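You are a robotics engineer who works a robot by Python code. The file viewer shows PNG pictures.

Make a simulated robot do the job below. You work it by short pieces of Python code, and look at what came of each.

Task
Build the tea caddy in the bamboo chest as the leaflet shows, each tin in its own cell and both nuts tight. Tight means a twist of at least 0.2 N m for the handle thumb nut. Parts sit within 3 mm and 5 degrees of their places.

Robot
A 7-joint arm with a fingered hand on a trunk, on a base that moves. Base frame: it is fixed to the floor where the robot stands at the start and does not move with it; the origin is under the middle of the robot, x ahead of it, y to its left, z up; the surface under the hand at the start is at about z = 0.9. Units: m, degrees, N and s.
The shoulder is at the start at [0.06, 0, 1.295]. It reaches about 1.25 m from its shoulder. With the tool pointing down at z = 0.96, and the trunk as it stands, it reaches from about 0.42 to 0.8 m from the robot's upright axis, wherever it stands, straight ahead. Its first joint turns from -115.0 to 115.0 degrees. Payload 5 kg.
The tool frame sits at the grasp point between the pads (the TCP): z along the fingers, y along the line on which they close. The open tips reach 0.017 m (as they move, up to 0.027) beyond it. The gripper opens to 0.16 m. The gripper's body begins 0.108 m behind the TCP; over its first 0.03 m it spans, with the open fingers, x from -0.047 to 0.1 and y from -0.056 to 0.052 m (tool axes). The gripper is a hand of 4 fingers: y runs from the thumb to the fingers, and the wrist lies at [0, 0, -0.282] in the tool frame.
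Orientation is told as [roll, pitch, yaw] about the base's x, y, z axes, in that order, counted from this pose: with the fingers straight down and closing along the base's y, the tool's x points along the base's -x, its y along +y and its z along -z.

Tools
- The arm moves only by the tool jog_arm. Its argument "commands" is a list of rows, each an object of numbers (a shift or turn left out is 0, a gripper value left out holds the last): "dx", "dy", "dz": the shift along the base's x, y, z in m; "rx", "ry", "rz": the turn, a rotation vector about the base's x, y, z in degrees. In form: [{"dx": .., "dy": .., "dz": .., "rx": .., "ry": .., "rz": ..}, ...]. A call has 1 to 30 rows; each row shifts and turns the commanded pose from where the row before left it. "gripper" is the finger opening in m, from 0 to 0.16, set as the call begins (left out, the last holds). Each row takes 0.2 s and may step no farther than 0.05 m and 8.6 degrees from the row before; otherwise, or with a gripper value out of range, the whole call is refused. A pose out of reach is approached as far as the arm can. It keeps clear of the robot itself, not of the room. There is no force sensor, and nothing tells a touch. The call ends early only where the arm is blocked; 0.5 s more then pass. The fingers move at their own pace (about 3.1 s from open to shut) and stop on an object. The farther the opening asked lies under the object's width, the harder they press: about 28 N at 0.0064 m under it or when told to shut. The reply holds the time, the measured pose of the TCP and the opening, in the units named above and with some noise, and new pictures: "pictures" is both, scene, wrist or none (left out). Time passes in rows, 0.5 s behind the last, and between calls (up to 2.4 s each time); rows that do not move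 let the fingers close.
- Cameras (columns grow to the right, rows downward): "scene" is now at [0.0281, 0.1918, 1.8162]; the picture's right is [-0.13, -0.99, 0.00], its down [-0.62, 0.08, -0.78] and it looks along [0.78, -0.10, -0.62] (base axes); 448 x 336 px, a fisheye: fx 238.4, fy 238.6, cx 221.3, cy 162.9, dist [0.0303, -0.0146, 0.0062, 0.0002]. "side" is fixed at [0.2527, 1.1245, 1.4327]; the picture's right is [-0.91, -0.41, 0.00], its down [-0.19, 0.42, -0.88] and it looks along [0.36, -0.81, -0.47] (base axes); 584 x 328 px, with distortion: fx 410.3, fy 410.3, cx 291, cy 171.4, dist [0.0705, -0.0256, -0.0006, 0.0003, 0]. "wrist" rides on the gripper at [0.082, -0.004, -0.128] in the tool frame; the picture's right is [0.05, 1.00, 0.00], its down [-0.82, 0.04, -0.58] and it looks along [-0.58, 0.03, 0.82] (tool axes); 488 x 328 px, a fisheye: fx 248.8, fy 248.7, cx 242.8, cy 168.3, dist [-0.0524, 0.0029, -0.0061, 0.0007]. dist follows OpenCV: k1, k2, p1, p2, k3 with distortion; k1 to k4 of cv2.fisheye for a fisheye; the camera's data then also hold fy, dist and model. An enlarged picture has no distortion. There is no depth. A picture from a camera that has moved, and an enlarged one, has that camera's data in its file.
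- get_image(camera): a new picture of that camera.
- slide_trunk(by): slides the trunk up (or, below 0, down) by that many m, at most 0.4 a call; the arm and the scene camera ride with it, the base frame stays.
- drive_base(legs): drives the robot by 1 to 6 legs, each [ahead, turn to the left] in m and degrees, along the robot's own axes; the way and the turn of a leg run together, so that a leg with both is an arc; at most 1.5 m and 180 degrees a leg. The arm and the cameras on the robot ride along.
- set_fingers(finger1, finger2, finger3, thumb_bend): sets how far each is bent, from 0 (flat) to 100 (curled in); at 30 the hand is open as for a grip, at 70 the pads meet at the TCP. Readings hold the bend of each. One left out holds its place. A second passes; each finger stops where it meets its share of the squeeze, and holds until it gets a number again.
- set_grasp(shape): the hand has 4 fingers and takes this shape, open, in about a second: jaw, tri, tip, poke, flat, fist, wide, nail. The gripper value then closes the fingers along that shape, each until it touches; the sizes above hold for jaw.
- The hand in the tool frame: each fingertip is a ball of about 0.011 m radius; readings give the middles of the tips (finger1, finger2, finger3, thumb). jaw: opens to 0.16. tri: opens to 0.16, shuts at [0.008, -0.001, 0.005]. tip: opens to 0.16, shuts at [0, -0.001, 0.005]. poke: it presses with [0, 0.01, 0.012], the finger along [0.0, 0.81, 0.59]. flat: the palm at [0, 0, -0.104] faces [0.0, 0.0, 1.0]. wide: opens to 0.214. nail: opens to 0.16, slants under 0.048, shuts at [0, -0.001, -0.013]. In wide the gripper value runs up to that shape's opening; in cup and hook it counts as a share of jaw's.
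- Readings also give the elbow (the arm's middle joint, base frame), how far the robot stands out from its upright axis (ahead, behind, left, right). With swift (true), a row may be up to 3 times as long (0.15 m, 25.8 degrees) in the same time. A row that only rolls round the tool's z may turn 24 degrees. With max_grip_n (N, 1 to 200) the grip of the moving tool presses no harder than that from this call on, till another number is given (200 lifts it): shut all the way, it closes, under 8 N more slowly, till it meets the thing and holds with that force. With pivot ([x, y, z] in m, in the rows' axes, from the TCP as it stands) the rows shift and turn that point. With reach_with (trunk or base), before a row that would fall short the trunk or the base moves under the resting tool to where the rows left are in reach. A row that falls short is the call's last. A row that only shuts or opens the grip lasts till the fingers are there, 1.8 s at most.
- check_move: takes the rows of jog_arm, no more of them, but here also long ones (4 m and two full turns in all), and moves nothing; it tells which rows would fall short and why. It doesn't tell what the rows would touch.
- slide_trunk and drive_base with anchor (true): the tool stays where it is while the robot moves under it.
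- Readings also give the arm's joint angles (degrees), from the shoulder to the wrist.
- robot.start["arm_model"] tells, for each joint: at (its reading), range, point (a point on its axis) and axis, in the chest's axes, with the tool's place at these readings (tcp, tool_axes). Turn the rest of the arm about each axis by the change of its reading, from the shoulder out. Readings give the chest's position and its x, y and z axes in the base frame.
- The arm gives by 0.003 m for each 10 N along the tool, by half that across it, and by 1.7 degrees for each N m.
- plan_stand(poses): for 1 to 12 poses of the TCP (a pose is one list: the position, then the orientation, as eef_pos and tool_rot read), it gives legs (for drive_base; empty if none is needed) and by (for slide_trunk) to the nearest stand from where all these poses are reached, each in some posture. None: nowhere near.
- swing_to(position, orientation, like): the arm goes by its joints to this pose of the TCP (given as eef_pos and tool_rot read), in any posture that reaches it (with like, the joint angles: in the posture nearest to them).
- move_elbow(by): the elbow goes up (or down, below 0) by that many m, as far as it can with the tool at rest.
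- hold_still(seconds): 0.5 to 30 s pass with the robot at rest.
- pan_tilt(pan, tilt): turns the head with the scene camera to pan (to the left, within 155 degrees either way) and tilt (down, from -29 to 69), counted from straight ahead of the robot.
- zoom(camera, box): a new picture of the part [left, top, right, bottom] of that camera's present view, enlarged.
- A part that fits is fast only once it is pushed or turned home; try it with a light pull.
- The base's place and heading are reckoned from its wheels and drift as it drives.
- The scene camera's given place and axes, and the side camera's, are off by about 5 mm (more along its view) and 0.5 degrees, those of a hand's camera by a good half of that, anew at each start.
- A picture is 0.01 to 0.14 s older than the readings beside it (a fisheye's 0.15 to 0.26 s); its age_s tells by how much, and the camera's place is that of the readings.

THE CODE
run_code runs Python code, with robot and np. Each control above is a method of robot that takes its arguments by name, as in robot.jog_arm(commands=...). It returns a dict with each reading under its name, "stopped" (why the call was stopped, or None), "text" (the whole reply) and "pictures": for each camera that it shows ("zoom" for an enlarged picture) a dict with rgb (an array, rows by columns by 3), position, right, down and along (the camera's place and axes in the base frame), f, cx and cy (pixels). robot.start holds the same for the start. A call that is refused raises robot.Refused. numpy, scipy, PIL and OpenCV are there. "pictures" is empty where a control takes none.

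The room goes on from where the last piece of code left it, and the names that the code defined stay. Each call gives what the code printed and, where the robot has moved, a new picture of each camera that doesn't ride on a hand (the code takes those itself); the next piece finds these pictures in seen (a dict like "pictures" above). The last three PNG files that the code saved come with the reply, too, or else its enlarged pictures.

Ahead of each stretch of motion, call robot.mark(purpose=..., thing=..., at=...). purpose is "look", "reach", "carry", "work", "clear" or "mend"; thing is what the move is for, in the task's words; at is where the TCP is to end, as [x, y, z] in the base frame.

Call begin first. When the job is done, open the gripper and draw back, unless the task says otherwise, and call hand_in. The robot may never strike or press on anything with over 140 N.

Request:
begin()

```text
The code runs in /workdir/runs/start0.
time: 0.0
eef_pos: [0.6384, 0.0268, 1.1793]
tool_rot: [0.1, 0.1, 0.0]
width: 0.1599
shape: jaw
bend: [30.0, 30.0, 30.0, 30.0]
fingertips: [[0.0303, 0.09, 0.0066], [0.0004, 0.0901, 0.007], [-0.0302, 0.0896, 0.0073], [0.0006, -0.0918, 0.0046]]
joint angles: [13.7, 21.4, 19.6, 113.1, -9.5, 47.0, -78.9]
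elbow: [0.2775, -0.038, 1.7471]
trunk travel left (down, up): [-0.65, 0.34]
robot x, y, heading: [-0.0028, 0.0005, -0.2]
stands out: [0.699, 0.31, 0.35, 0.35]
chest position: [-0.0006, -0.0004, 1.2946]
chest axes: [[1.0, 0.0, -0.0001], [0.0, 1.0, -0.0001], [0.0001, 0.0001, 1.0]]
head pan, tilt: [-7.5, 38.5]
at 0 s; pictures: scene, side
```

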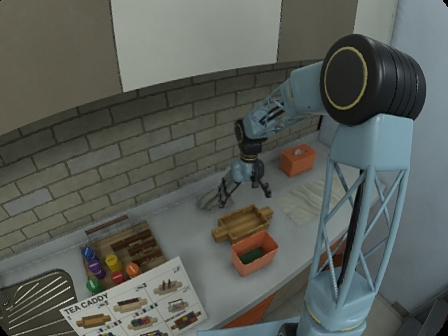

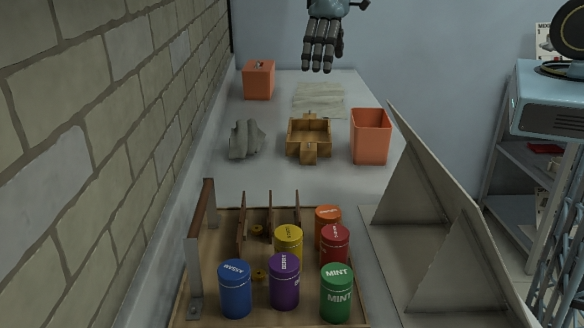

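```python
print(robot.start.keys())
print(robot.start['text'])
print(robot.start['arm_model'])
from PIL import Image
def save(p,name,scale=1):
    im=Image.fromarray(np.asarray(p['rgb']).astype(np.uint8))
    if scale!=1: im=im.resize((int(im.width*scale),int(im.height*scale)),Image.LANCZOS)
    im.save(name)
r=robot.zoom(camera='scene',box=[50,240,220,336])
print(r['pictures'].keys())
z=r['pictures']['zoom']; print({k:(v if k!='rgb' else v.shape) for k,v in z.items()})
save(z,'a.png')
r=robot.zoom(camera='scene',box=[70,205,180,300]); save(r['pictures']['zoom'],'b.png')
r=robot.zoom(camera='scene',box=[190,180,300,290]); save(r['pictures']['zoom'],'c.png')
```

```text
dict_keys(['stopped', 'text', 'time', 'eef_pos', 'tool_rot', 'width', 'shape', 'bend', 'fingertips', 'joint angles', 'elbow', 'trunk travel left (down, up)', 'robot x, y, heading', 'stands out', 'chest position', 'chest axes', 'head pan, tilt', 'pictures', 'arm_model'])
time: 0.0
eef_pos: [0.6384, 0.0268, 1.1793]
tool_rot: [0.1, 0.1, 0.0]
width: 0.1599
shape: jaw
bend: [30.0, 30.0, 30.0, 30.0]
fingertips: [[0.0303, 0.09, 0.0066], [0.0004, 0.0901, 0.007], [-0.0302, 0.0896, 0.0073], [0.0006, -0.0918, 0.0046]]
joint angles: [13.7, 21.4, 19.6, 113.1, -9.5, 47.0, -78.9]
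elbow: [0.2775, -0.038, 1.7471]
trunk travel left (down, up): [-0.65, 0.34]
robot x, y, heading: [-0.0028, 0.0005, -0.2]
stands out: [0.699, 0.31, 0.35, 0.35]
chest position: [-0.0006, -0.0004, 1.2946]
chest axes: [[1.0, 0.0, -0.0001], [0.0, 1.0, -0.0001], [0.0001, 0.0001, 1.0]]
head pan, tilt: [-7.5, 38.5]
{'at': [13.74, 21.42, 19.59, 113.14, -9.55, 46.96, -78.87], 'range': [[-112.0, 112.0], [-18.0, 155.0], [-147.0, 147.0], [2.0, 147.0], [-164.0, 164.0], [-115.0, 115.0], [-172.0, 172.0]], 'point': [[0.0599, -0.0001, -0.0999], [0.0599, -0.0001, 0.0001], [0.113, -0.0131, 0.1395], [0.2772, -0.0384, 0.4499], [0.4129, -0.0189, 0.3805], [0.6376, 0.0256, 0.1667], [0.6376, 0.0257, 0.0967]], 'axis': [[0.0001, 0.0001, -1.0], [0.2375, 0.9714, 0.0001], [0.3547, -0.0868, 0.9309], [-0.0794, 0.9893, 0.1225], [0.7172, 0.142, -0.6822], [-0.1931, 0.9812, 0.0013], [0.0001, 0.0013, -1.0]], 'slides': [False, False, False, False, False, False, False], 'tcp': [0.6377, 0.026, -0.115], 'tool_axes': [[-1.0, -0.0001, -0.0001], [-0.0001, 1.0, 0.0013], [0.0001, 0.0013, -1.0]]}
dict_keys(['zoom'])
{'position': array([0.0281, 0.1918, 1.8162]), 'right': array([-1.298e-01, -9.915e-01,  1.000e-04]), 'down': array([-0.6176,  0.0808, -0.7824]), 'along': array([ 0.7758, -0.1016, -0.6228]), 'f': 411.8, 'cx': 450.2, 'cy': -72.3, 'age_s': 0.249, 'rgb': (448, 448, 3)}
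at 0 s; pictures: a.png, b.png, c.png
```

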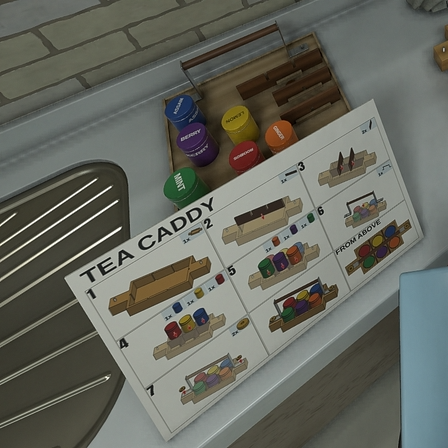

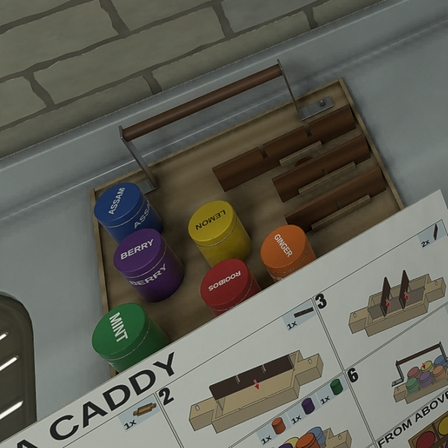

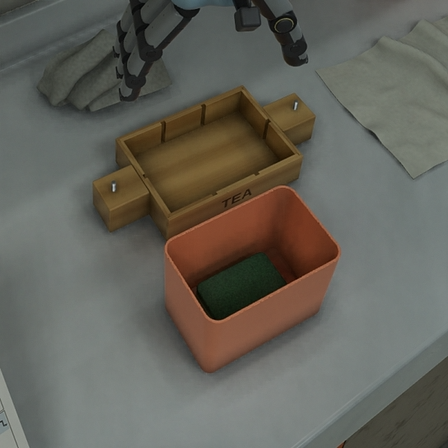

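```python
def zoom(cam,box,name=None,scale=2):
    z=robot.zoom(camera=cam,box=box)['pictures']['zoom']
    if name: save(z,name,scale)
    return z
zoom('scene',[65,285,135,336],'a.png')
zoom('scene',[110,270,170,330],'b.png')
zoom('scene',[145,258,210,323],'c.png')
```

```text
at 0 s; pictures: a.png, b.png, c.png
```

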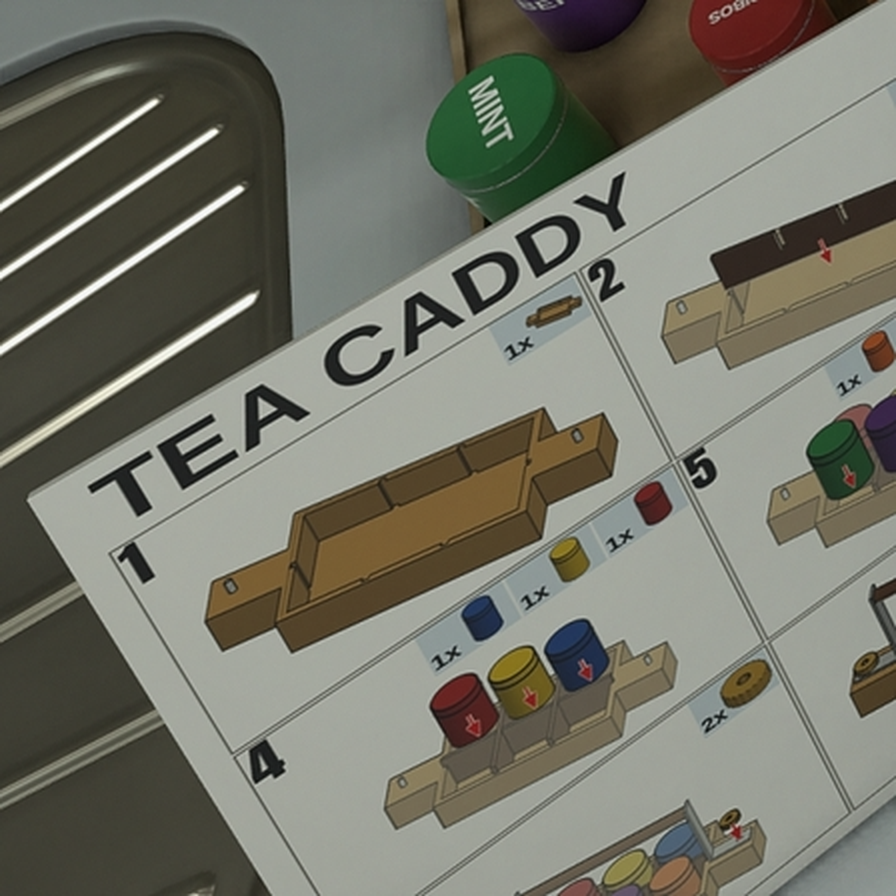

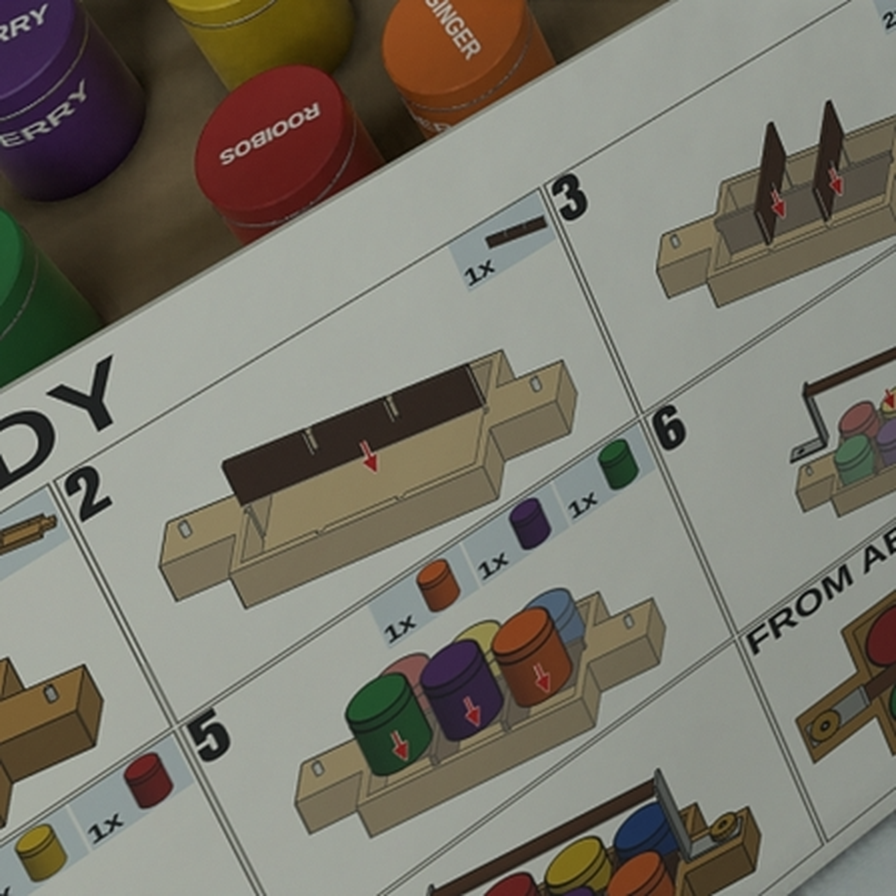

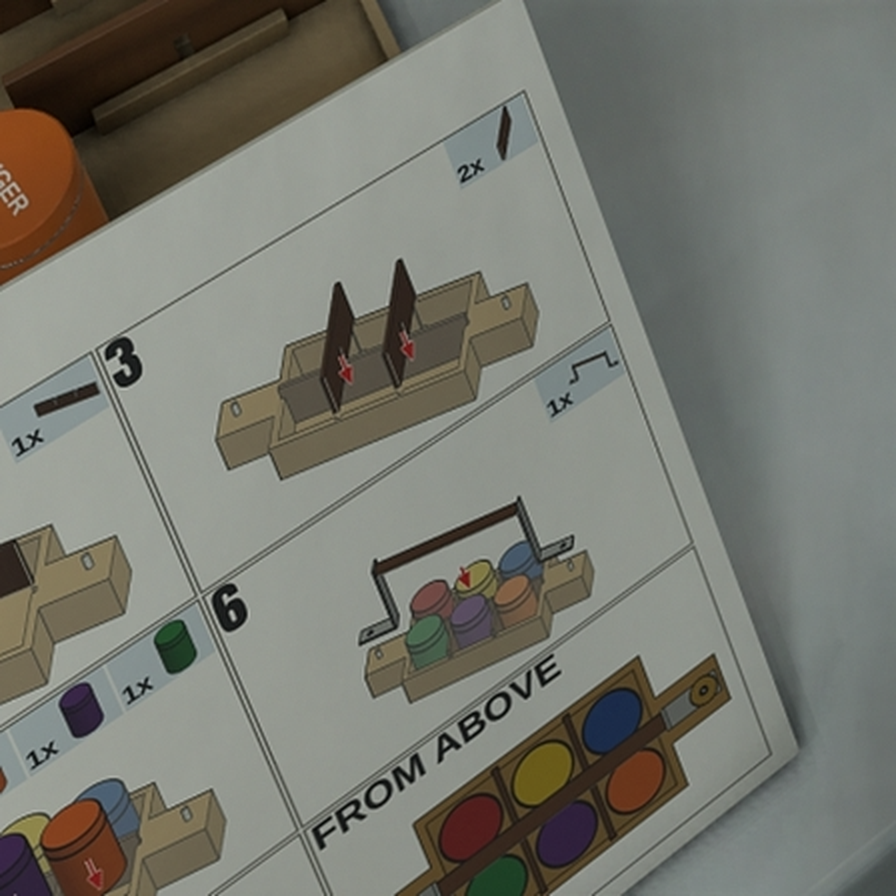

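```python
zoom('scene',[160,296,210,336],'a.png')
zoom('scene',[120,306,170,336],'b.png')
zoom('side',[165,165,385,328],'c.png')
```

```text
at 0 s; pictures: a.png, b.png, c.png
```

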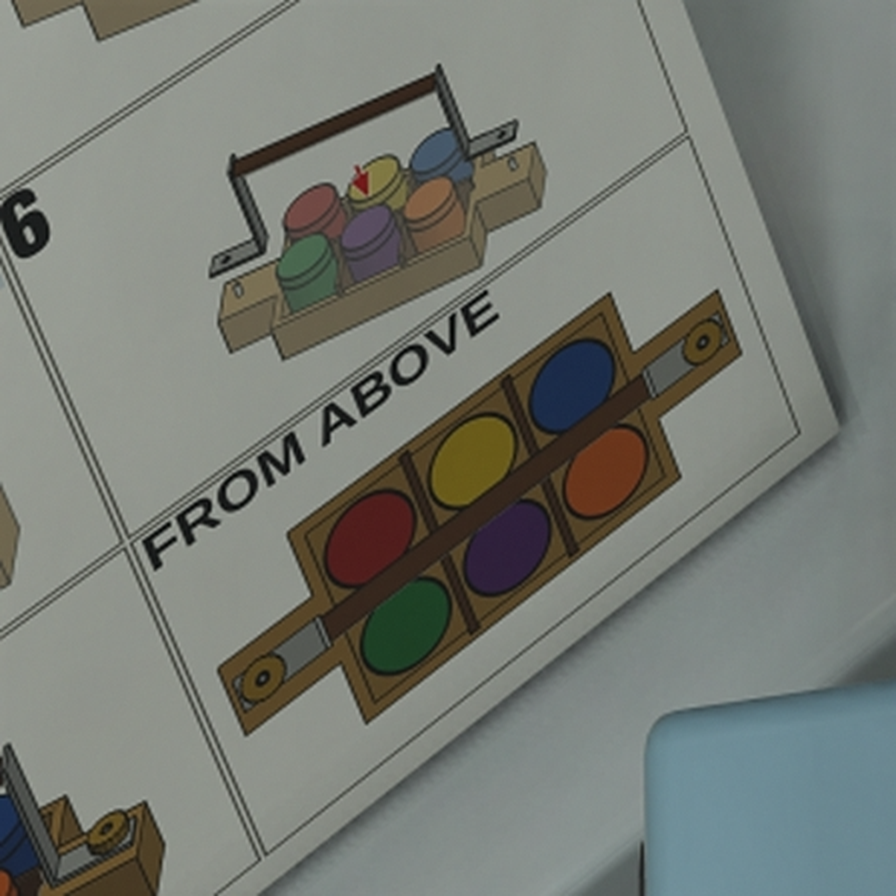

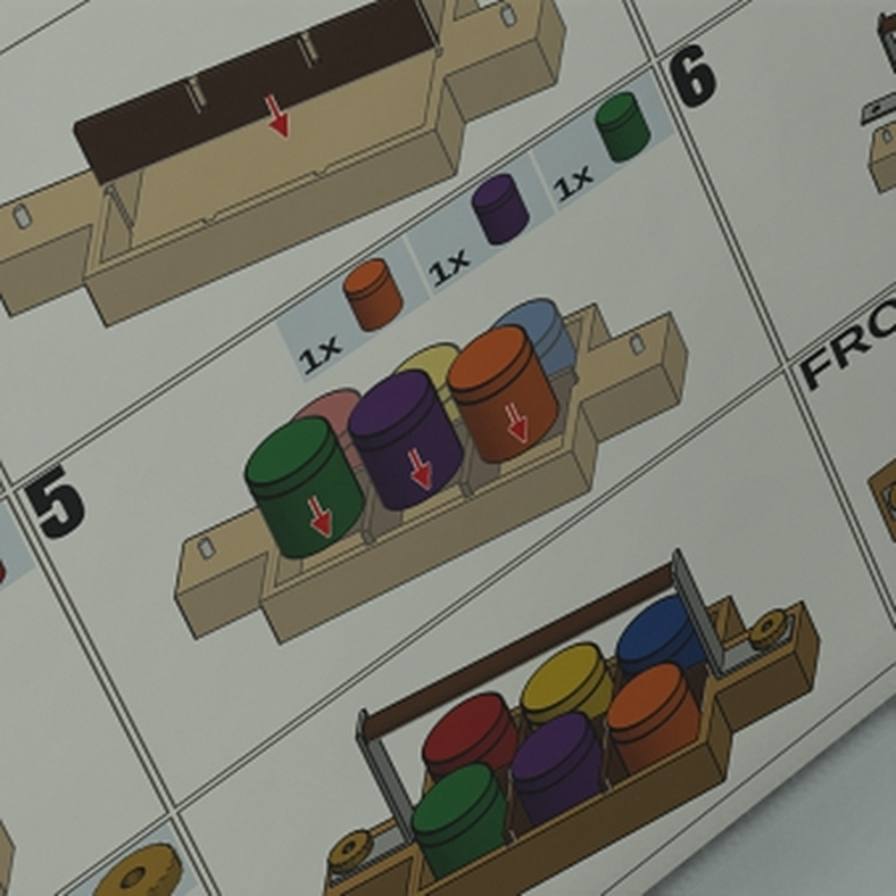

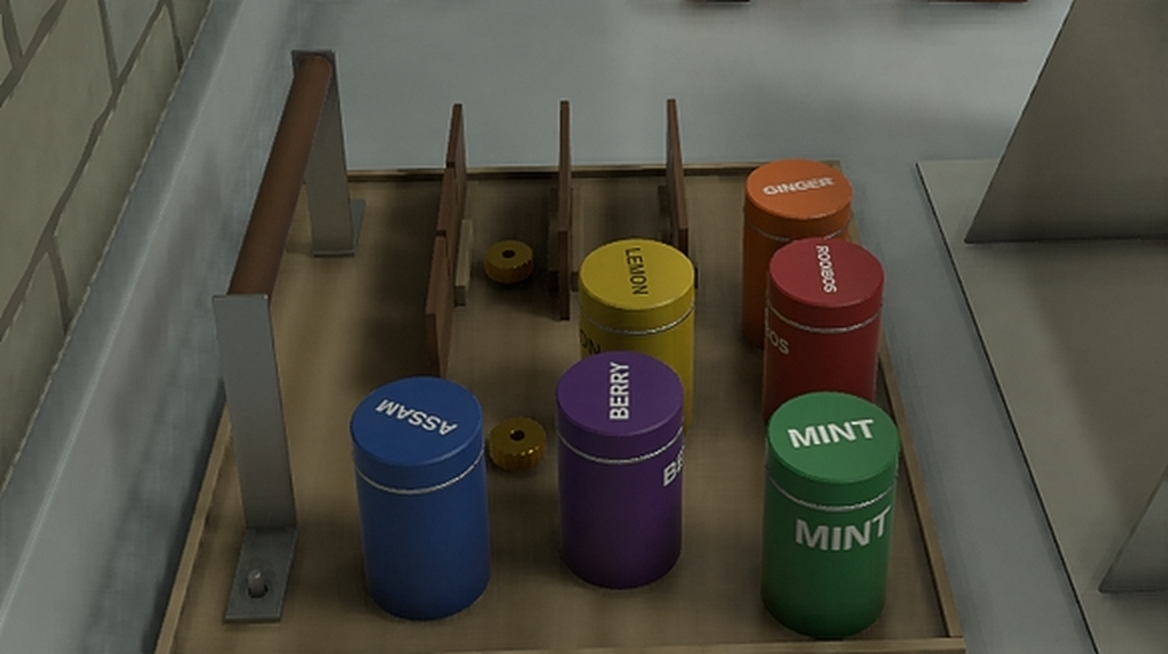

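```python
zoom('side',[270,95,350,175],'a.png')
zoom('scene',[205,190,280,265],'b.png')
zoom('scene',[105,212,170,277],'c.png')
```

```text
at 0 s; pictures: a.png, b.png, c.png
```

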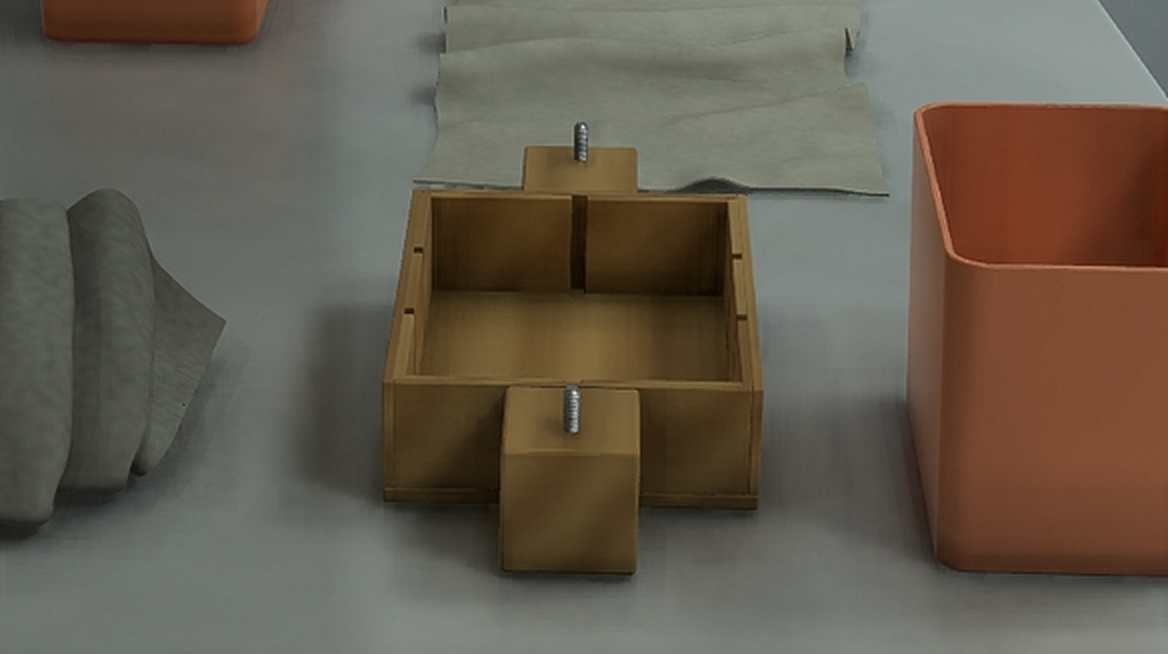

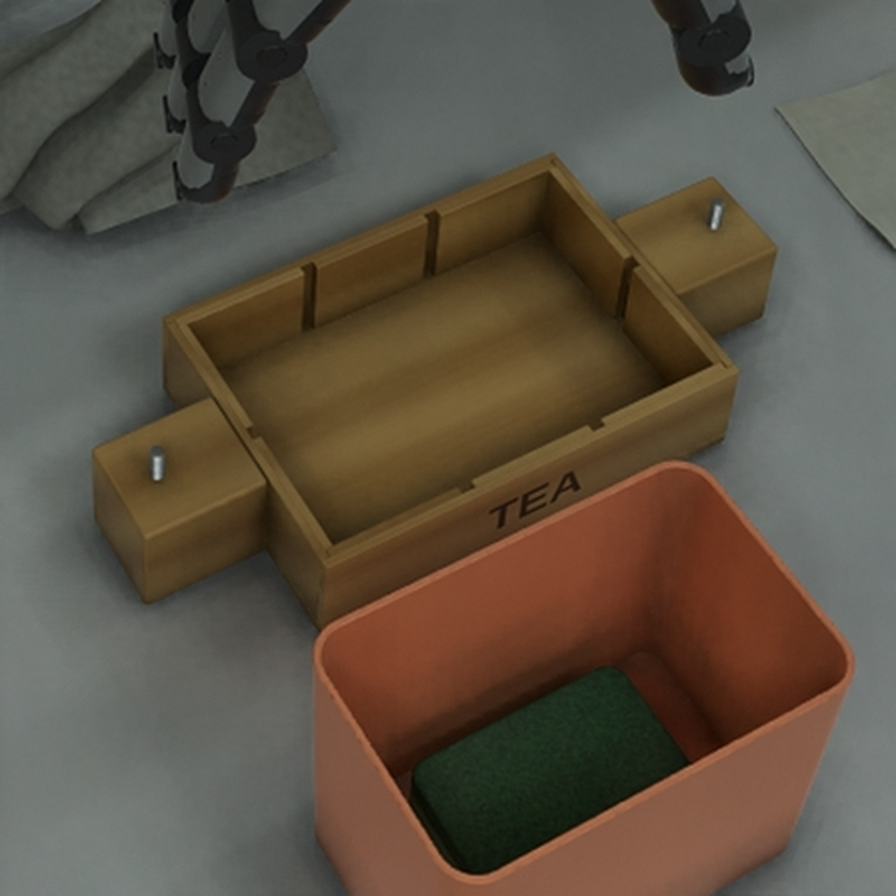

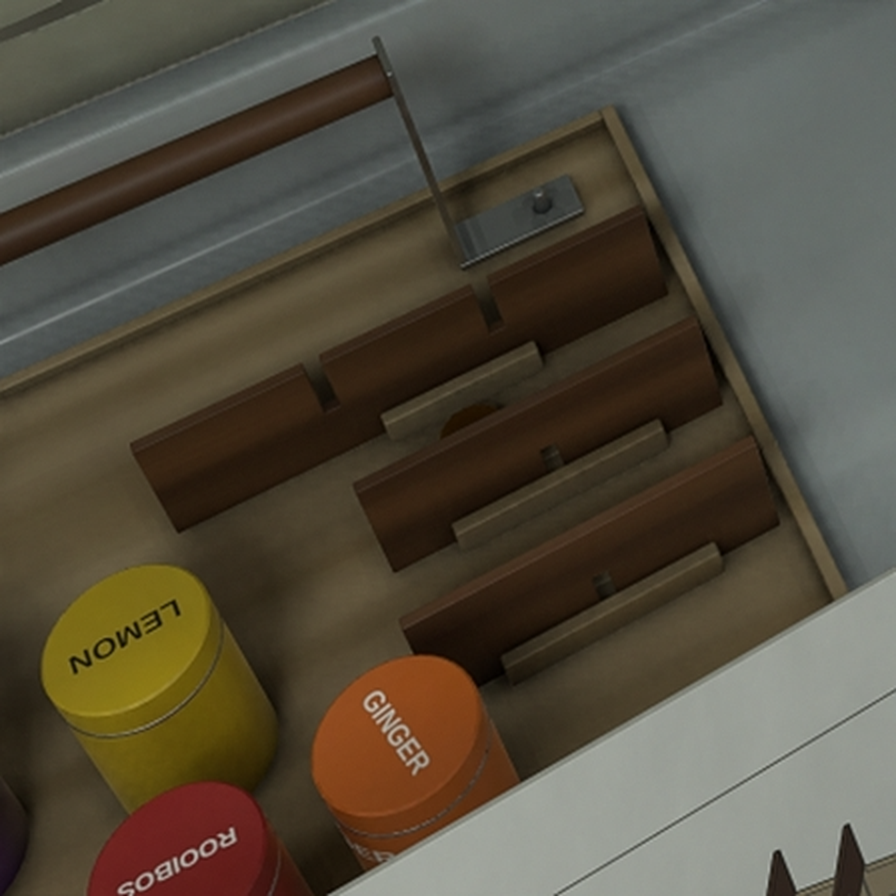

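```python
import cv2, pickle
from scipy.spatial.transform import Rotation as Rot
np.set_printoptions(precision=4,suppress=True,linewidth=150)
def ray(z,uv,s=2):
    u=(uv[0]+.5)/s-.5; v=(uv[1]+.5)/s-.5
    x=(u-z['cx'])/z['f']; y=(v-z['cy'])/z.get('fy',z['f'])
    if 'dist' in z and z['dist'] is not None:
        d=np.array(z['dist'],float); p=np.array([[[x,y]]],float)
        if len(d)==4: x,y=cv2.fisheye.undistortPoints(p,np.eye(3),d)[0,0]
        else: x,y=cv2.undistortPoints(p,np.eye(3),d)[0,0]
    d=np.array(z['along'])+x*np.array(z['right'])+y*np.array(z['down'])
    return np.array(z['position'],float),d/np.linalg.norm(d)
def tri(*rays):
    A=np.zeros((3,3));b=np.zeros(3)
    for o,d in rays:
        M=np.eye(3)-np.outer(d,d);A+=M;b+=M@o
    p=np.linalg.solve(A,b)
    e=[np.linalg.norm(np.cross(p-o,d)) for o,d in rays]
    return p,np.array(e)
def onz(z,uv,h,s=2):
    o,d=ray(z,uv,s); return o+d*(h-o[2])/d[2]
def proj(z,P,s=2):
    P=np.atleast_2d(P)-np.array(z['position'])
    M=np.array([z['right'],z['down'],z['along']]).T
    c=P@np.linalg.inv(M).T
    x=c[:,0]/c[:,2];y=c[:,1]/c[:,2]
    if 'dist' in z and z['dist'] is not None:
        d=np.array(z['dist'],float)
        if len(d)==4:
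            q=cv2.fisheye.distortPoints(np.stack([x,y],1)[None],np.eye(3),d)[0]
        else:
            q=cv2.projectPoints(np.stack([x,y,np.ones_like(x)],1),np.zeros(3),np.zeros(3),np.eye(3),d)[0][:,0]
        x,y=q[:,0],q[:,1]
    u=x*z['f']+z['cx'];v=y*z.get('fy',z['f'])+z['cy']
    return np.stack([(u+.5)*s-.5,(v+.5)*s-.5],1)
Sc=zoom('scene',[205,190,280,265]); Dc=zoom('side',[270,95,350,175])
St=zoom('scene',[105,212,170,277]); Dt=zoom('side',[165,165,385,328])
print({k:v for k,v in robot.start['pictures']['scene'].items() if k!='rgb'})
for n,a,b in [('studL top',(157,452),(572,388)),('studL base',(157,480),(572,432)),('studR top',(718,203),(581,124)),('studR base',(715,229),(581,161)),
 ('BL',(165,318),(384,380)),('BR',(553,153),(414,190)),('FR',(739,370),(746,196)),('FL',(327,562),(763,388)),('earL bottom F',(148,603),(636,574)),('earL top F',(146,537),(639,454)),('earL top B',(93,450),(501,452))]:
    print(n,*tri(ray(Sc,a),ray(Dc,b)))
for n,a,b in [('long R top',(640,208),(457,104)),('long L top',(133,443),(431,314)),('c1 R top',(695,320),(564,101)),('c1 L top',(356,485),(564,251)),('c2 R top',(753,438),(671,100)),('lemon',(130,640),(637,273)),('ginger',(397,735),(798,189)),('handle R top',(378,38),(313,51)),('tray BR',(611,106),(346,169))]:
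    print(n,*tri(ray(St,a),ray(Dt,b)))
```

```text
{'position': array([0.0281, 0.1918, 1.8162]), 'right': array([-0.1298, -0.9915,  0.0001]), 'down': array([-0.6176,  0.0808, -0.7824]), 'along': array([ 0.7758, -0.1016, -0.6228]), 'f': 238.4, 'cx': 221.3, 'cy': 162.9, 'fy': 238.6, 'dist': array([ 0.0303, -0.0146,  0.0062,  0.0002]), 'model': 'fisheye', 'age_s': 0.249}
studL top [0.6403 0.1292 0.9591] [0.0068 0.0068]
studL base [0.6395 0.1295 0.9425] [0.0071 0.0071]
studR top [ 0.7387 -0.1272  0.9573] [0.0087 0.0087]
studR base [ 0.7384 -0.1279  0.9408] [0.0089 0.0089]
BL [0.7176 0.117  0.9431] [0.0071 0.0071]
BR [ 0.789  -0.0676  0.941 ] [0.008 0.008]
FR [ 0.6617 -0.1158  0.9422] [0.0076 0.0076]
FL [0.5915 0.0689 0.9445] [0.0059 0.0059]
earL bottom F [0.6126 0.1364 0.897 ] [0.0057 0.0057]
earL top F [0.6126 0.1367 0.9431] [0.006 0.006]
earL top B [0.6566 0.1533 0.9419] [0.0067 0.0067]
long R top [0.6763 0.4354 0.958 ] [0.0047 0.0047]
long L top [0.5935 0.6056 0.9592] [0.0024 0.0024]
c1 R top [0.6224 0.4085 0.9583] [0.005 0.005]
c1 L top [0.5685 0.5243 0.9507] [0. 0.]
c2 R top [0.5689 0.3822 0.9584] [0.0043 0.0043]
lemon [0.5028 0.5738 0.9874] [0.0036 0.0036]
ginger [0.4597 0.4801 0.9874] [0.004 0.004]
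handle R top [0.7082 0.523  1.0313] [0.0005 0.0005]
tray BR [0.7454 0.4619 0.9204] [0.0058 0.0058]
at 0 s; pictures: 015_zoom.png, 016_zoom.png, 017_zoom.png
```

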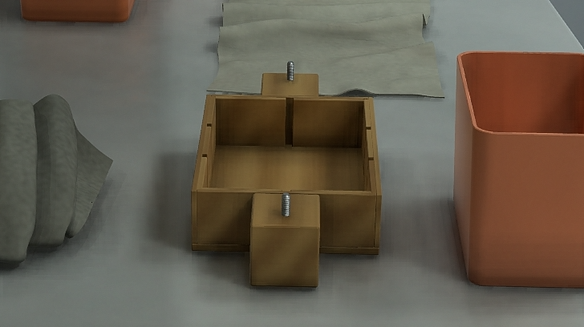

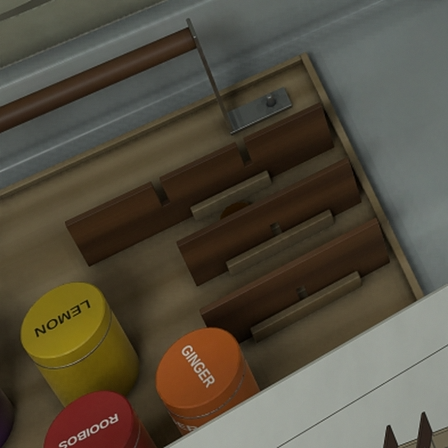

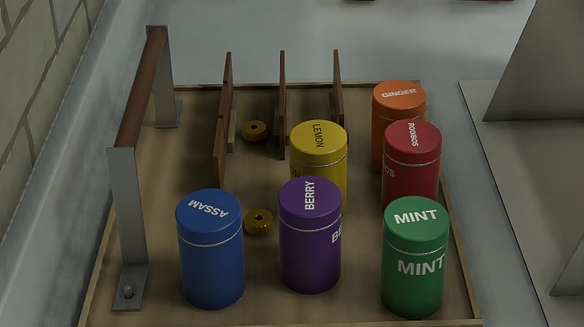

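```python
r=robot.get_image(camera='wrist'); W0=r['pictures']['wrist']; save(W0,'a.png',2)
print(r.keys()); print({k:v for k,v in W0.items() if k!='rgb'})
Dh=zoom('side',[270,0,400,90],'b.png')
Sh=zoom('scene',[200,105,300,215],'c.png')
```

```text
dict_keys(['stopped', 'text', 'taken', 'pictures'])
{'position': array([0.5569, 0.0221, 1.3076]), 'right': array([-0.0521,  0.9987,  0.0004]), 'down': array([0.8155, 0.0423, 0.5772]), 'along': array([ 0.5764,  0.0304, -0.8166]), 'f': 248.8, 'cx': 242.8, 'cy': 168.3, 'fy': 248.7, 'dist': array([-0.0524,  0.0029, -0.0061,  0.0007]), 'model': 'fisheye', 'age_s': 0.184}
at 0 s; pictures: a.png, b.png, c.png
```

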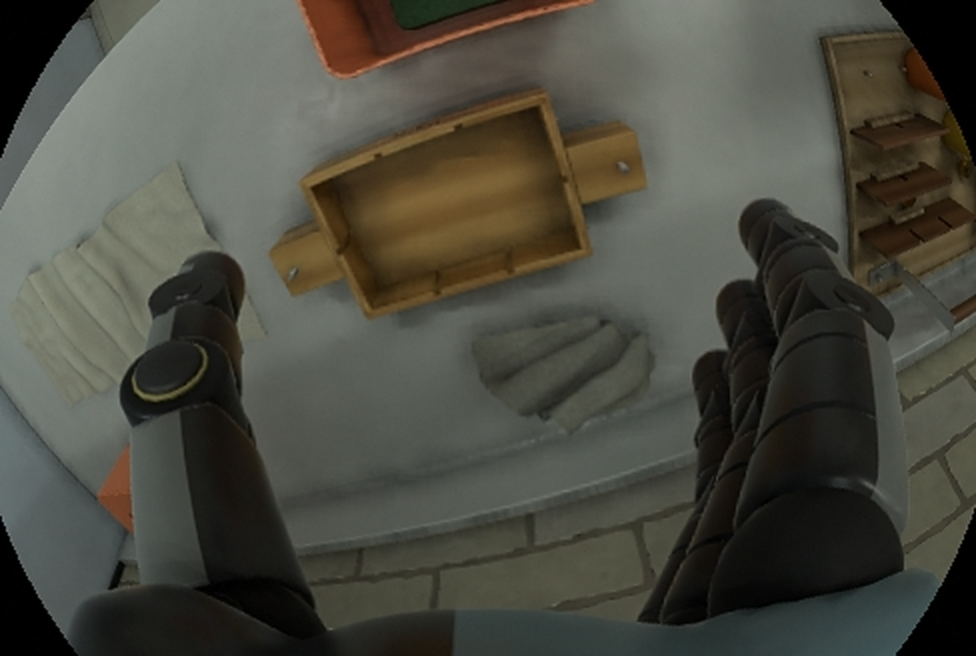

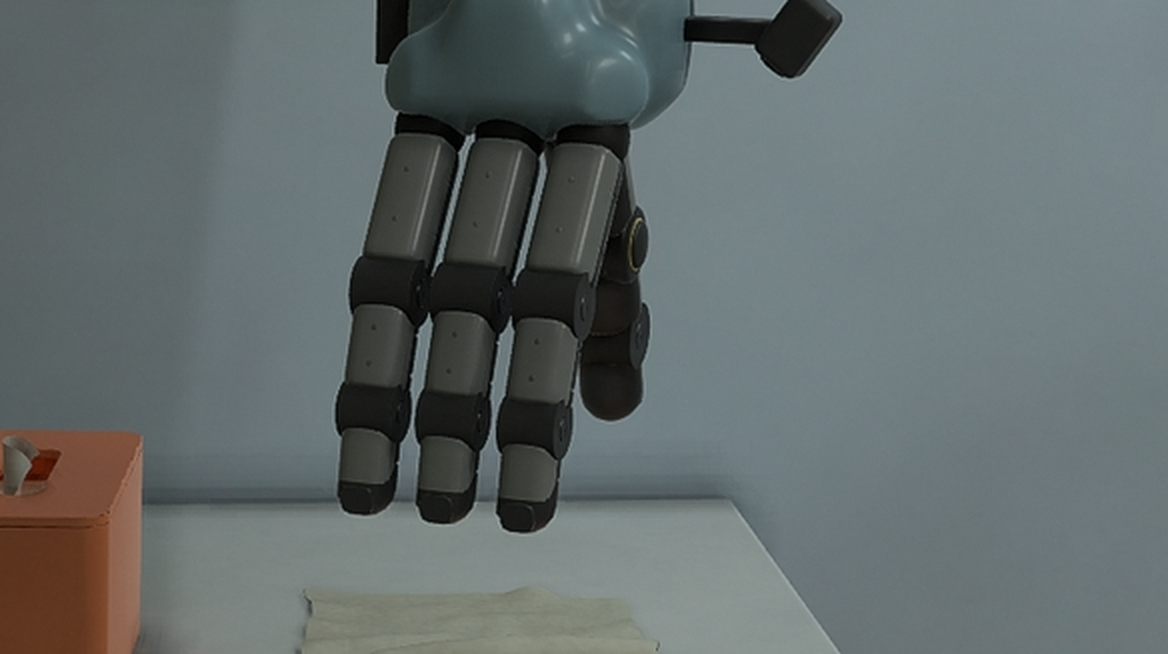

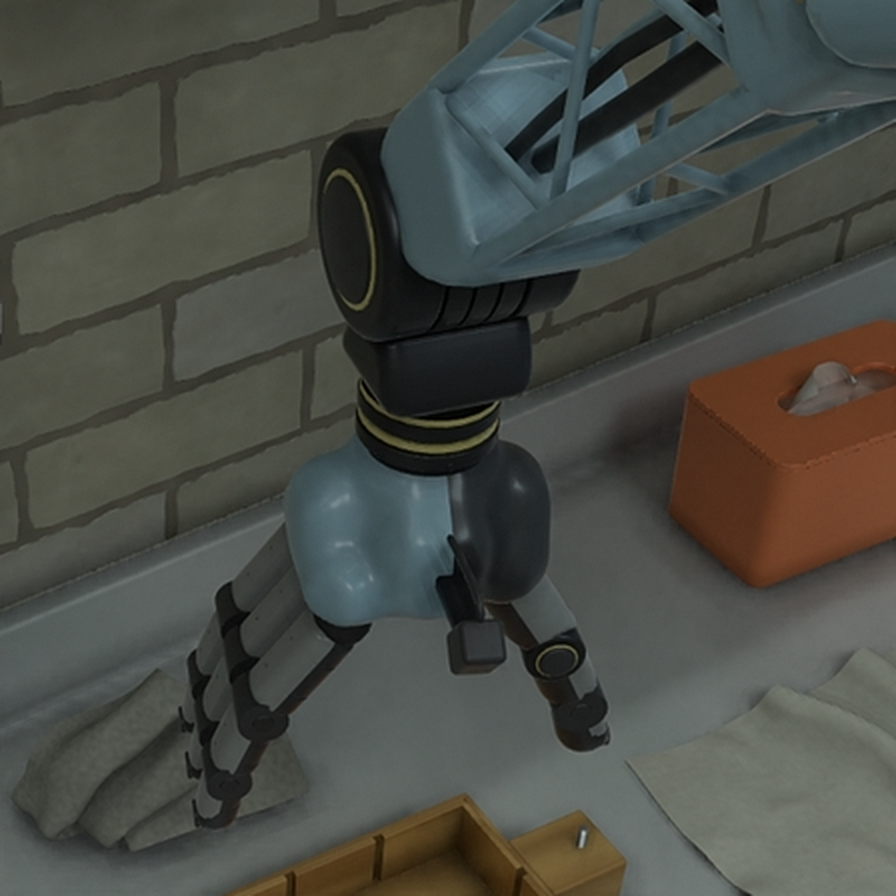

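```python
Wc=zoom('wrist',[128,35,332,170],'a.png')
Wt=zoom('wrist',[390,5,488,170],'b.png')
Sall=zoom('scene',[0,0,448,336],'c.png')
print({k:v for k,v in Wc.items() if k!='rgb'})
```

```text
{'position': array([0.5569, 0.0221, 1.3076]), 'right': array([-0.0521,  0.9987,  0.0004]), 'down': array([0.8155, 0.0423, 0.5772]), 'along': array([ 0.5764,  0.0304, -0.8166]), 'f': 482.0, 'cx': 279.8, 'cy': 404.6, 'age_s': 0.184}
at 0 s; pictures: a.png, b.png, c.png
```

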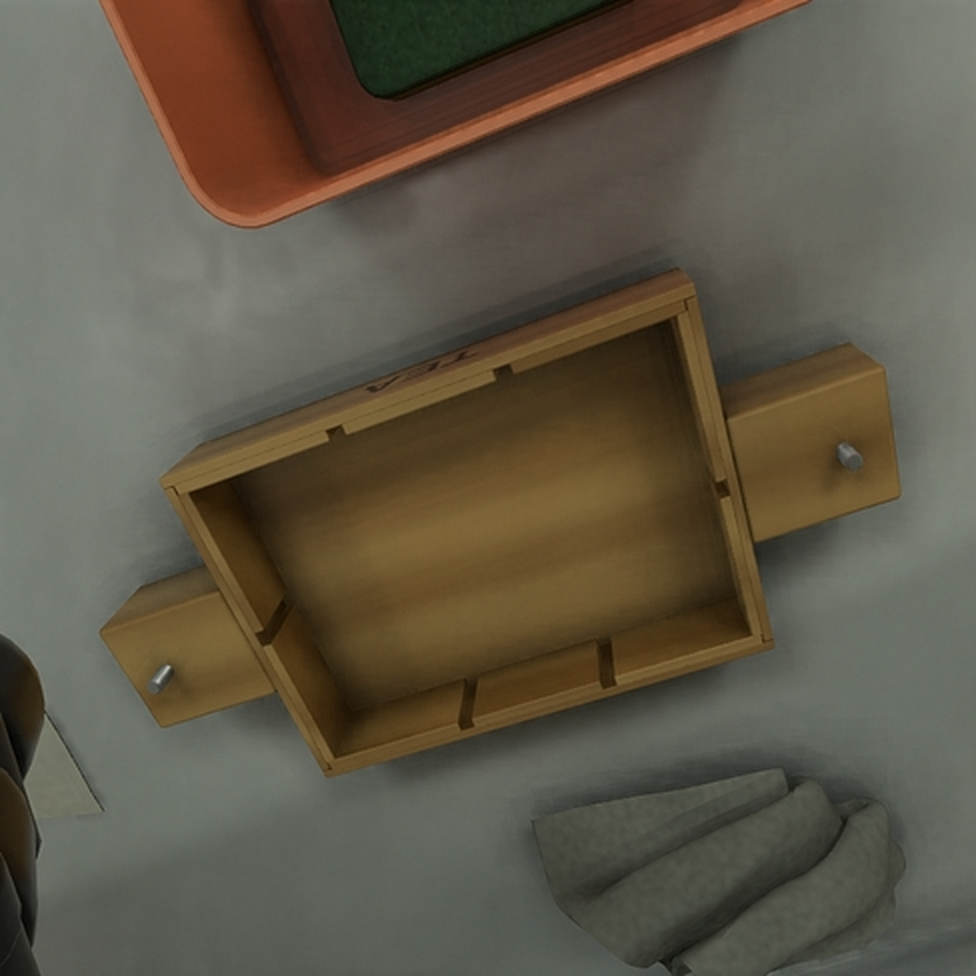

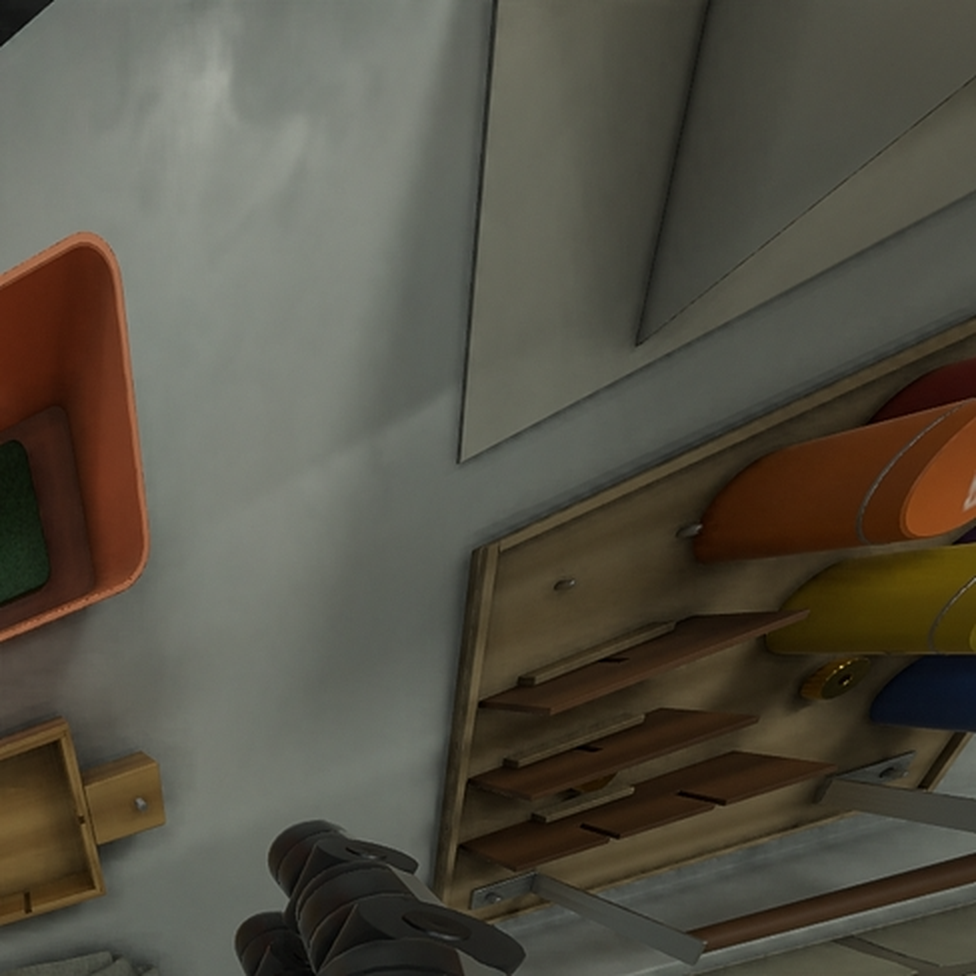

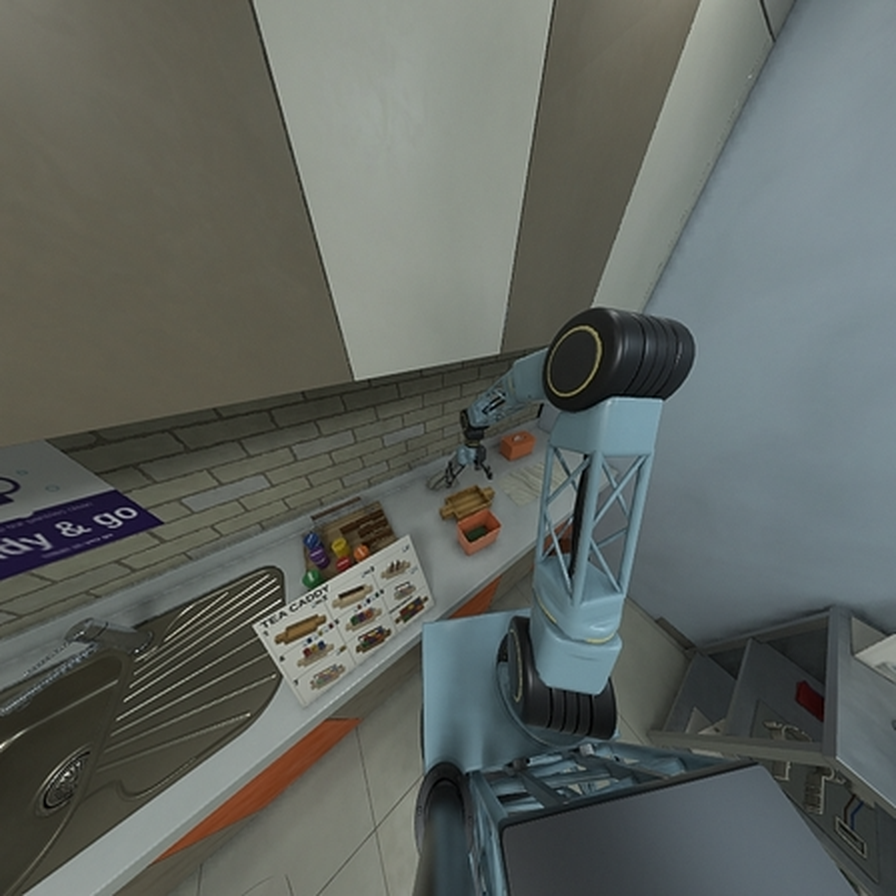

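```python
from scipy.optimize import least_squares
def camR(z): return np.array([z['right'],z['down'],z['along']]).T
def corr(z,c):
    # c: 3 trans (cam axes, m), 3 rot (cam axes, rad)
    R=camR(z); U,_,Vt=np.linalg.svd(R); R=U@Vt
    R2=R@Rot.from_rotvec(c[3:6]).as_matrix()
    o=dict(z); o['position']=np.array(z['position'])+R@c[:3]; o['right'],o['down'],o['along']=R2.T
    return o
OBS=[] # (camname, picture, pointname, uv)
def add(cam,z,d):
    for k,v in d.items(): OBS.append((cam,z,k,np.array(v,float)))
add('scene',Sc,{'sLt':(157,452),'sLb':(157,479),'sRt':(718,203),'sRb':(715,229),'BL':(165,318),'BR':(553,153),'FR':(739,370),'FL':(327,562),'eLFb':(148,603),'eLF':(146,537),'eLB':(93,450),'eRF':(777,248),'eRB':(713,177)})
add('side',Dc,{'sLt':(572,389),'sLb':(572,431),'sRt':(581,125),'sRb':(581,160),'BL':(384,380),'BR':(414,190),'FR':(746,196),'FL':(763,388),'eLFb':(636,574),'eLF':(639,454),'eLB':(501,452),'eRF':(636,148),'eRB':(525,146)})
add('wrist',Wc,{'sLt':(853,461),'sLb':(845,451),'sRt':(155,686),'sRb':(168,671),'BL':(774,647),'BR':(327,777),'FR':(161,480),'FL':(693,283),'eLFb':(851,343),'eLF':(885,366),'eLB':(901,496),'eRF':(100,632),'eRB':(162,727)})
add('scene',St,{'lRt':(641,208),'lLt':(132,443),'c1Rt':(695,320),'c1Lt':(355,485),'c2Rt':(753,438),'c2Lt':(402,621),'ginger':(397,735),'lemon':(130,640),'trBR':(611,106)})
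add('side',Dt,{'lRt':(457,104),'lLt':(431,314),'c1Rt':(564,101),'c2Rt':(671,100),'lemon':(637,273),'ginger':(798,189)})
add('wrist',Wt,{'lRt':(513,868),'lLt':(838,768),'c1Rt':(531,798),'c1Lt':(758,718),'c2Rt':(550,711),'c2Lt':(809,612)})
st=robot.start
def toolR(rpy): return Rot.from_euler('xyz',rpy,degrees=True).as_matrix()@np.diag([-1.,1,-1])
R0=toolR(st['tool_rot']); p0=np.array(st['eef_pos'])
KN={}
for i,n in enumerate(['f1','f2','f3','th']): KN[n]=p0+R0@np.array(st['fingertips'][i])
for n in KN: print(n,KN[n],proj(Dh,KN[n]),proj(Sh,KN[n]),proj(W0,KN[n]))
def BA(verbose=True):
    names=sorted({o[2] for o in OBS if o[2] not in KN and sum(q[2]==o[2] for q in OBS)>1})
    cams=['scene','side','wrist']
    P0=np.array([tri(*[ray(o[1],o[3]) for o in OBS if o[2]==n])[0] for n in names])
    sig={'scene':[.005,.005,.008]+[.009]*3,'side':[.005,.005,.008]+[.009]*3,'wrist':[.003,.003,.004]+[.005]*3}
    def res(x):
        C={c:x[6*i:6*i+6] for i,c in enumerate(cams)}; P=dict(zip(names,x[18:].reshape(-1,3))); P.update(KN)
        r=[]; cache={}
        for c,z,n,uv in OBS:
            if n not in P: continue
            if id(z) not in cache: cache[id(z)]=corr(z,C[c])
            o,d=ray(cache[id(z)],uv); v=P[n]-o
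            r+=list((v-d*(v@d))/0.0006)
        for c in cams: r+=list(C[c]/np.array(sig[c]))
        return np.array(r)
    s=least_squares(res,np.r_[np.zeros(18),P0.ravel()],loss='soft_l1',x_scale=0.001)
    C={c:s.x[6*i:6*i+6] for i,c in enumerate(cams)}; P=dict(zip(names,s.x[18:].reshape(-1,3)))
    if verbose:
        for c in cams: print(c,C[c][:3]*1000,np.degrees(C[c][3:]))
        for n in names: print(n,P[n],[round(1000*np.linalg.norm(np.cross(P[n]-ray(corr(z,C[c]),uv)[0],ray(corr(z,C[c]),uv)[1])),1) for c,z,m,uv in OBS if m==n])
    return C,P
C,P=BA()
```

```text
f1 [0.6081 0.1168 1.1729] [[516.608  493.2268]] [[208.8111 771.5944]] [[762.4737 240.8838]]
f2 [0.638  0.1169 1.1725] [[436.8947 486.1066]] [[200.5283 725.7165]] [[738.3292 315.1643]]
f3 [0.6686 0.1164 1.1721] [[357.6372 478.2965]] [[193.714  680.9552]] [[712.2077 380.2617]]
th [ 0.6378 -0.065   1.1745] [[601.9707 381.0382]] [[571.4113 687.6279]] [[222.7567 295.2078]]
scene [-2.8311 -2.6442 -3.9738] [ 0.7262 -0.0947 -0.6514]
side [ 2.1241 -1.9217  3.0086] [ 0.0948 -0.0821  0.119 ]
wrist [ 0.0131 -0.6959  2.4714] [ 0.0559 -0.0239  0.1731]
BL [0.7227 0.1169 0.9512] [np.float64(0.4), np.float64(0.1), np.float64(0.3)]
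BR [ 0.7953 -0.068   0.95  ] [np.float64(0.3), np.float64(0.3), np.float64(0.2)]
FL [0.5968 0.0679 0.9513] [np.float64(1.0), np.float64(0.4), np.float64(0.6)]
FR [ 0.6687 -0.117   0.9498] [np.float64(0.4), np.float64(0.4), np.float64(0.1)]
c1Lt [0.5695 0.521  0.9659] [np.float64(0.4), np.float64(0.4)]
c1Rt [0.6257 0.4081 0.9651] [np.float64(0.4), np.float64(0.2), np.float64(0.2)]
c2Lt [0.5155 0.494  0.9668] [np.float64(0.0), np.float64(0.0)]
c2Rt [0.5723 0.3815 0.9647] [np.float64(0.5), np.float64(0.2), np.float64(0.2)]
eLB [0.6614 0.1532 0.9495] [np.float64(0.4), np.float64(0.3), np.float64(0.2)]
eLF [0.6178 0.1363 0.9502] [np.float64(0.3), np.float64(0.3), np.float64(0.2)]
eLFb [0.6182 0.1359 0.9043] [np.float64(0.7), np.float64(0.8), np.float64(0.5)]
eRB [ 0.7739 -0.1361  0.9495] [np.float64(0.1), np.float64(0.4), np.float64(0.4)]
eRF [ 0.7302 -0.1523  0.95  ] [np.float64(0.2), np.float64(0.2), np.float64(0.1)]
ginger [0.4628 0.479  0.9924] [np.float64(0.5), np.float64(0.5)]
lLt [0.5953 0.6051 0.9666] [np.float64(0.7), np.float64(1.7), np.float64(0.6)]
lRt [0.6792 0.4345 0.9644] [np.float64(0.7), np.float64(0.3), np.float64(0.9)]
lemon [0.5051 0.5727 0.9928] [np.float64(0.5), np.float64(0.5)]
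sLb [0.6453 0.1289 0.9502] [np.float64(1.1), np.float64(0.2), np.float64(1.0)]
sLt [0.6457 0.1283 0.9657] [np.float64(0.5), np.float64(0.3), np.float64(0.4)]
sRb [ 0.7456 -0.1286  0.9498] [np.float64(1.2), np.float64(0.2), np.float64(0.8)]
sRt [ 0.7454 -0.1281  0.9654] [np.float64(0.1), np.float64(0.4), np.float64(0.4)]
at 0 s; pictures: none, as the robot has not moved
```

```python
add('side',Dh,{'f1':(525,504),'f2':(445,495),'f3':(365,486),'th':(611,390)})
add('scene',Sh,{'f1':(213,808),'th':(581,730)})
C,P=BA()
St2=zoom('scene',[70,205,180,300],'a.png')
Dall=zoom('side',[0,0,584,328],'b.png')
Sb=zoom('scene',[190,180,300,290],'c.png')
```

```text
scene [-1.9637 -8.0705  3.7969] [ 0.54   -0.1947 -0.9205]
side [ 1.2689 -1.0774  9.5996] [ 0.232  -0.1789 -0.0493]
wrist [-0.4834  2.0668  5.6486] [-0.0423 -0.0028 -0.03  ]
BL [0.7265 0.1162 0.9519] [np.float64(0.4), np.float64(0.1), np.float64(0.3)]
BR [ 0.7991 -0.0676  0.9512] [np.float64(0.3), np.float64(0.3), np.float64(0.3)]
FL [0.6012 0.0669 0.9522] [np.float64(1.2), np.float64(0.4), np.float64(0.6)]
FR [ 0.6733 -0.1168  0.9513] [np.float64(0.5), np.float64(0.4), np.float64(0.2)]
c1Lt [0.5726 0.5183 0.9654] [np.float64(0.4), np.float64(0.4)]
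c1Rt [0.6289 0.4059 0.9649] [np.float64(0.5), np.float64(0.3), np.float64(0.2)]
c2Lt [0.519  0.4912 0.9663] [np.float64(0.1), np.float64(0.1)]
c2Rt [0.5759 0.3792 0.9646] [np.float64(0.5), np.float64(0.2), np.float64(0.3)]
eLB [0.6653 0.152  0.9501] [np.float64(0.4), np.float64(0.3), np.float64(0.2)]
eLF [0.6219 0.135  0.9508] [np.float64(0.3), np.float64(0.3), np.float64(0.2)]
eLFb [0.6223 0.1346 0.9051] [np.float64(0.7), np.float64(0.8), np.float64(0.6)]
eRB [ 0.778  -0.1354  0.951 ] [np.float64(0.1), np.float64(0.4), np.float64(0.4)]
eRF [ 0.7346 -0.1516  0.9516] [np.float64(0.2), np.float64(0.2), np.float64(0.1)]
ginger [0.4666 0.4761 0.992 ] [np.float64(0.4), np.float64(0.4)]
lLt [0.598  0.6022 0.9659] [np.float64(0.6), np.float64(1.6), np.float64(0.7)]
lRt [0.6822 0.4324 0.9641] [np.float64(0.6), np.float64(0.3), np.float64(0.8)]
lemon [0.5084 0.5697 0.9922] [np.float64(0.4), np.float64(0.4)]
sLb [0.6494 0.1278 0.9508] [np.float64(1.1), np.float64(0.2), np.float64(1.0)]
sLt [0.6497 0.1272 0.9663] [np.float64(0.4), np.float64(0.3), np.float64(0.4)]
sRb [ 0.7498 -0.128   0.9513] [np.float64(1.1), np.float64(0.2), np.float64(0.7)]
sRt [ 0.7496 -0.1275  0.9669] [np.float64(0.1), np.float64(0.4), np.float64(0.4)]
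at 0 s; pictures: a.png, b.png, c.png
```

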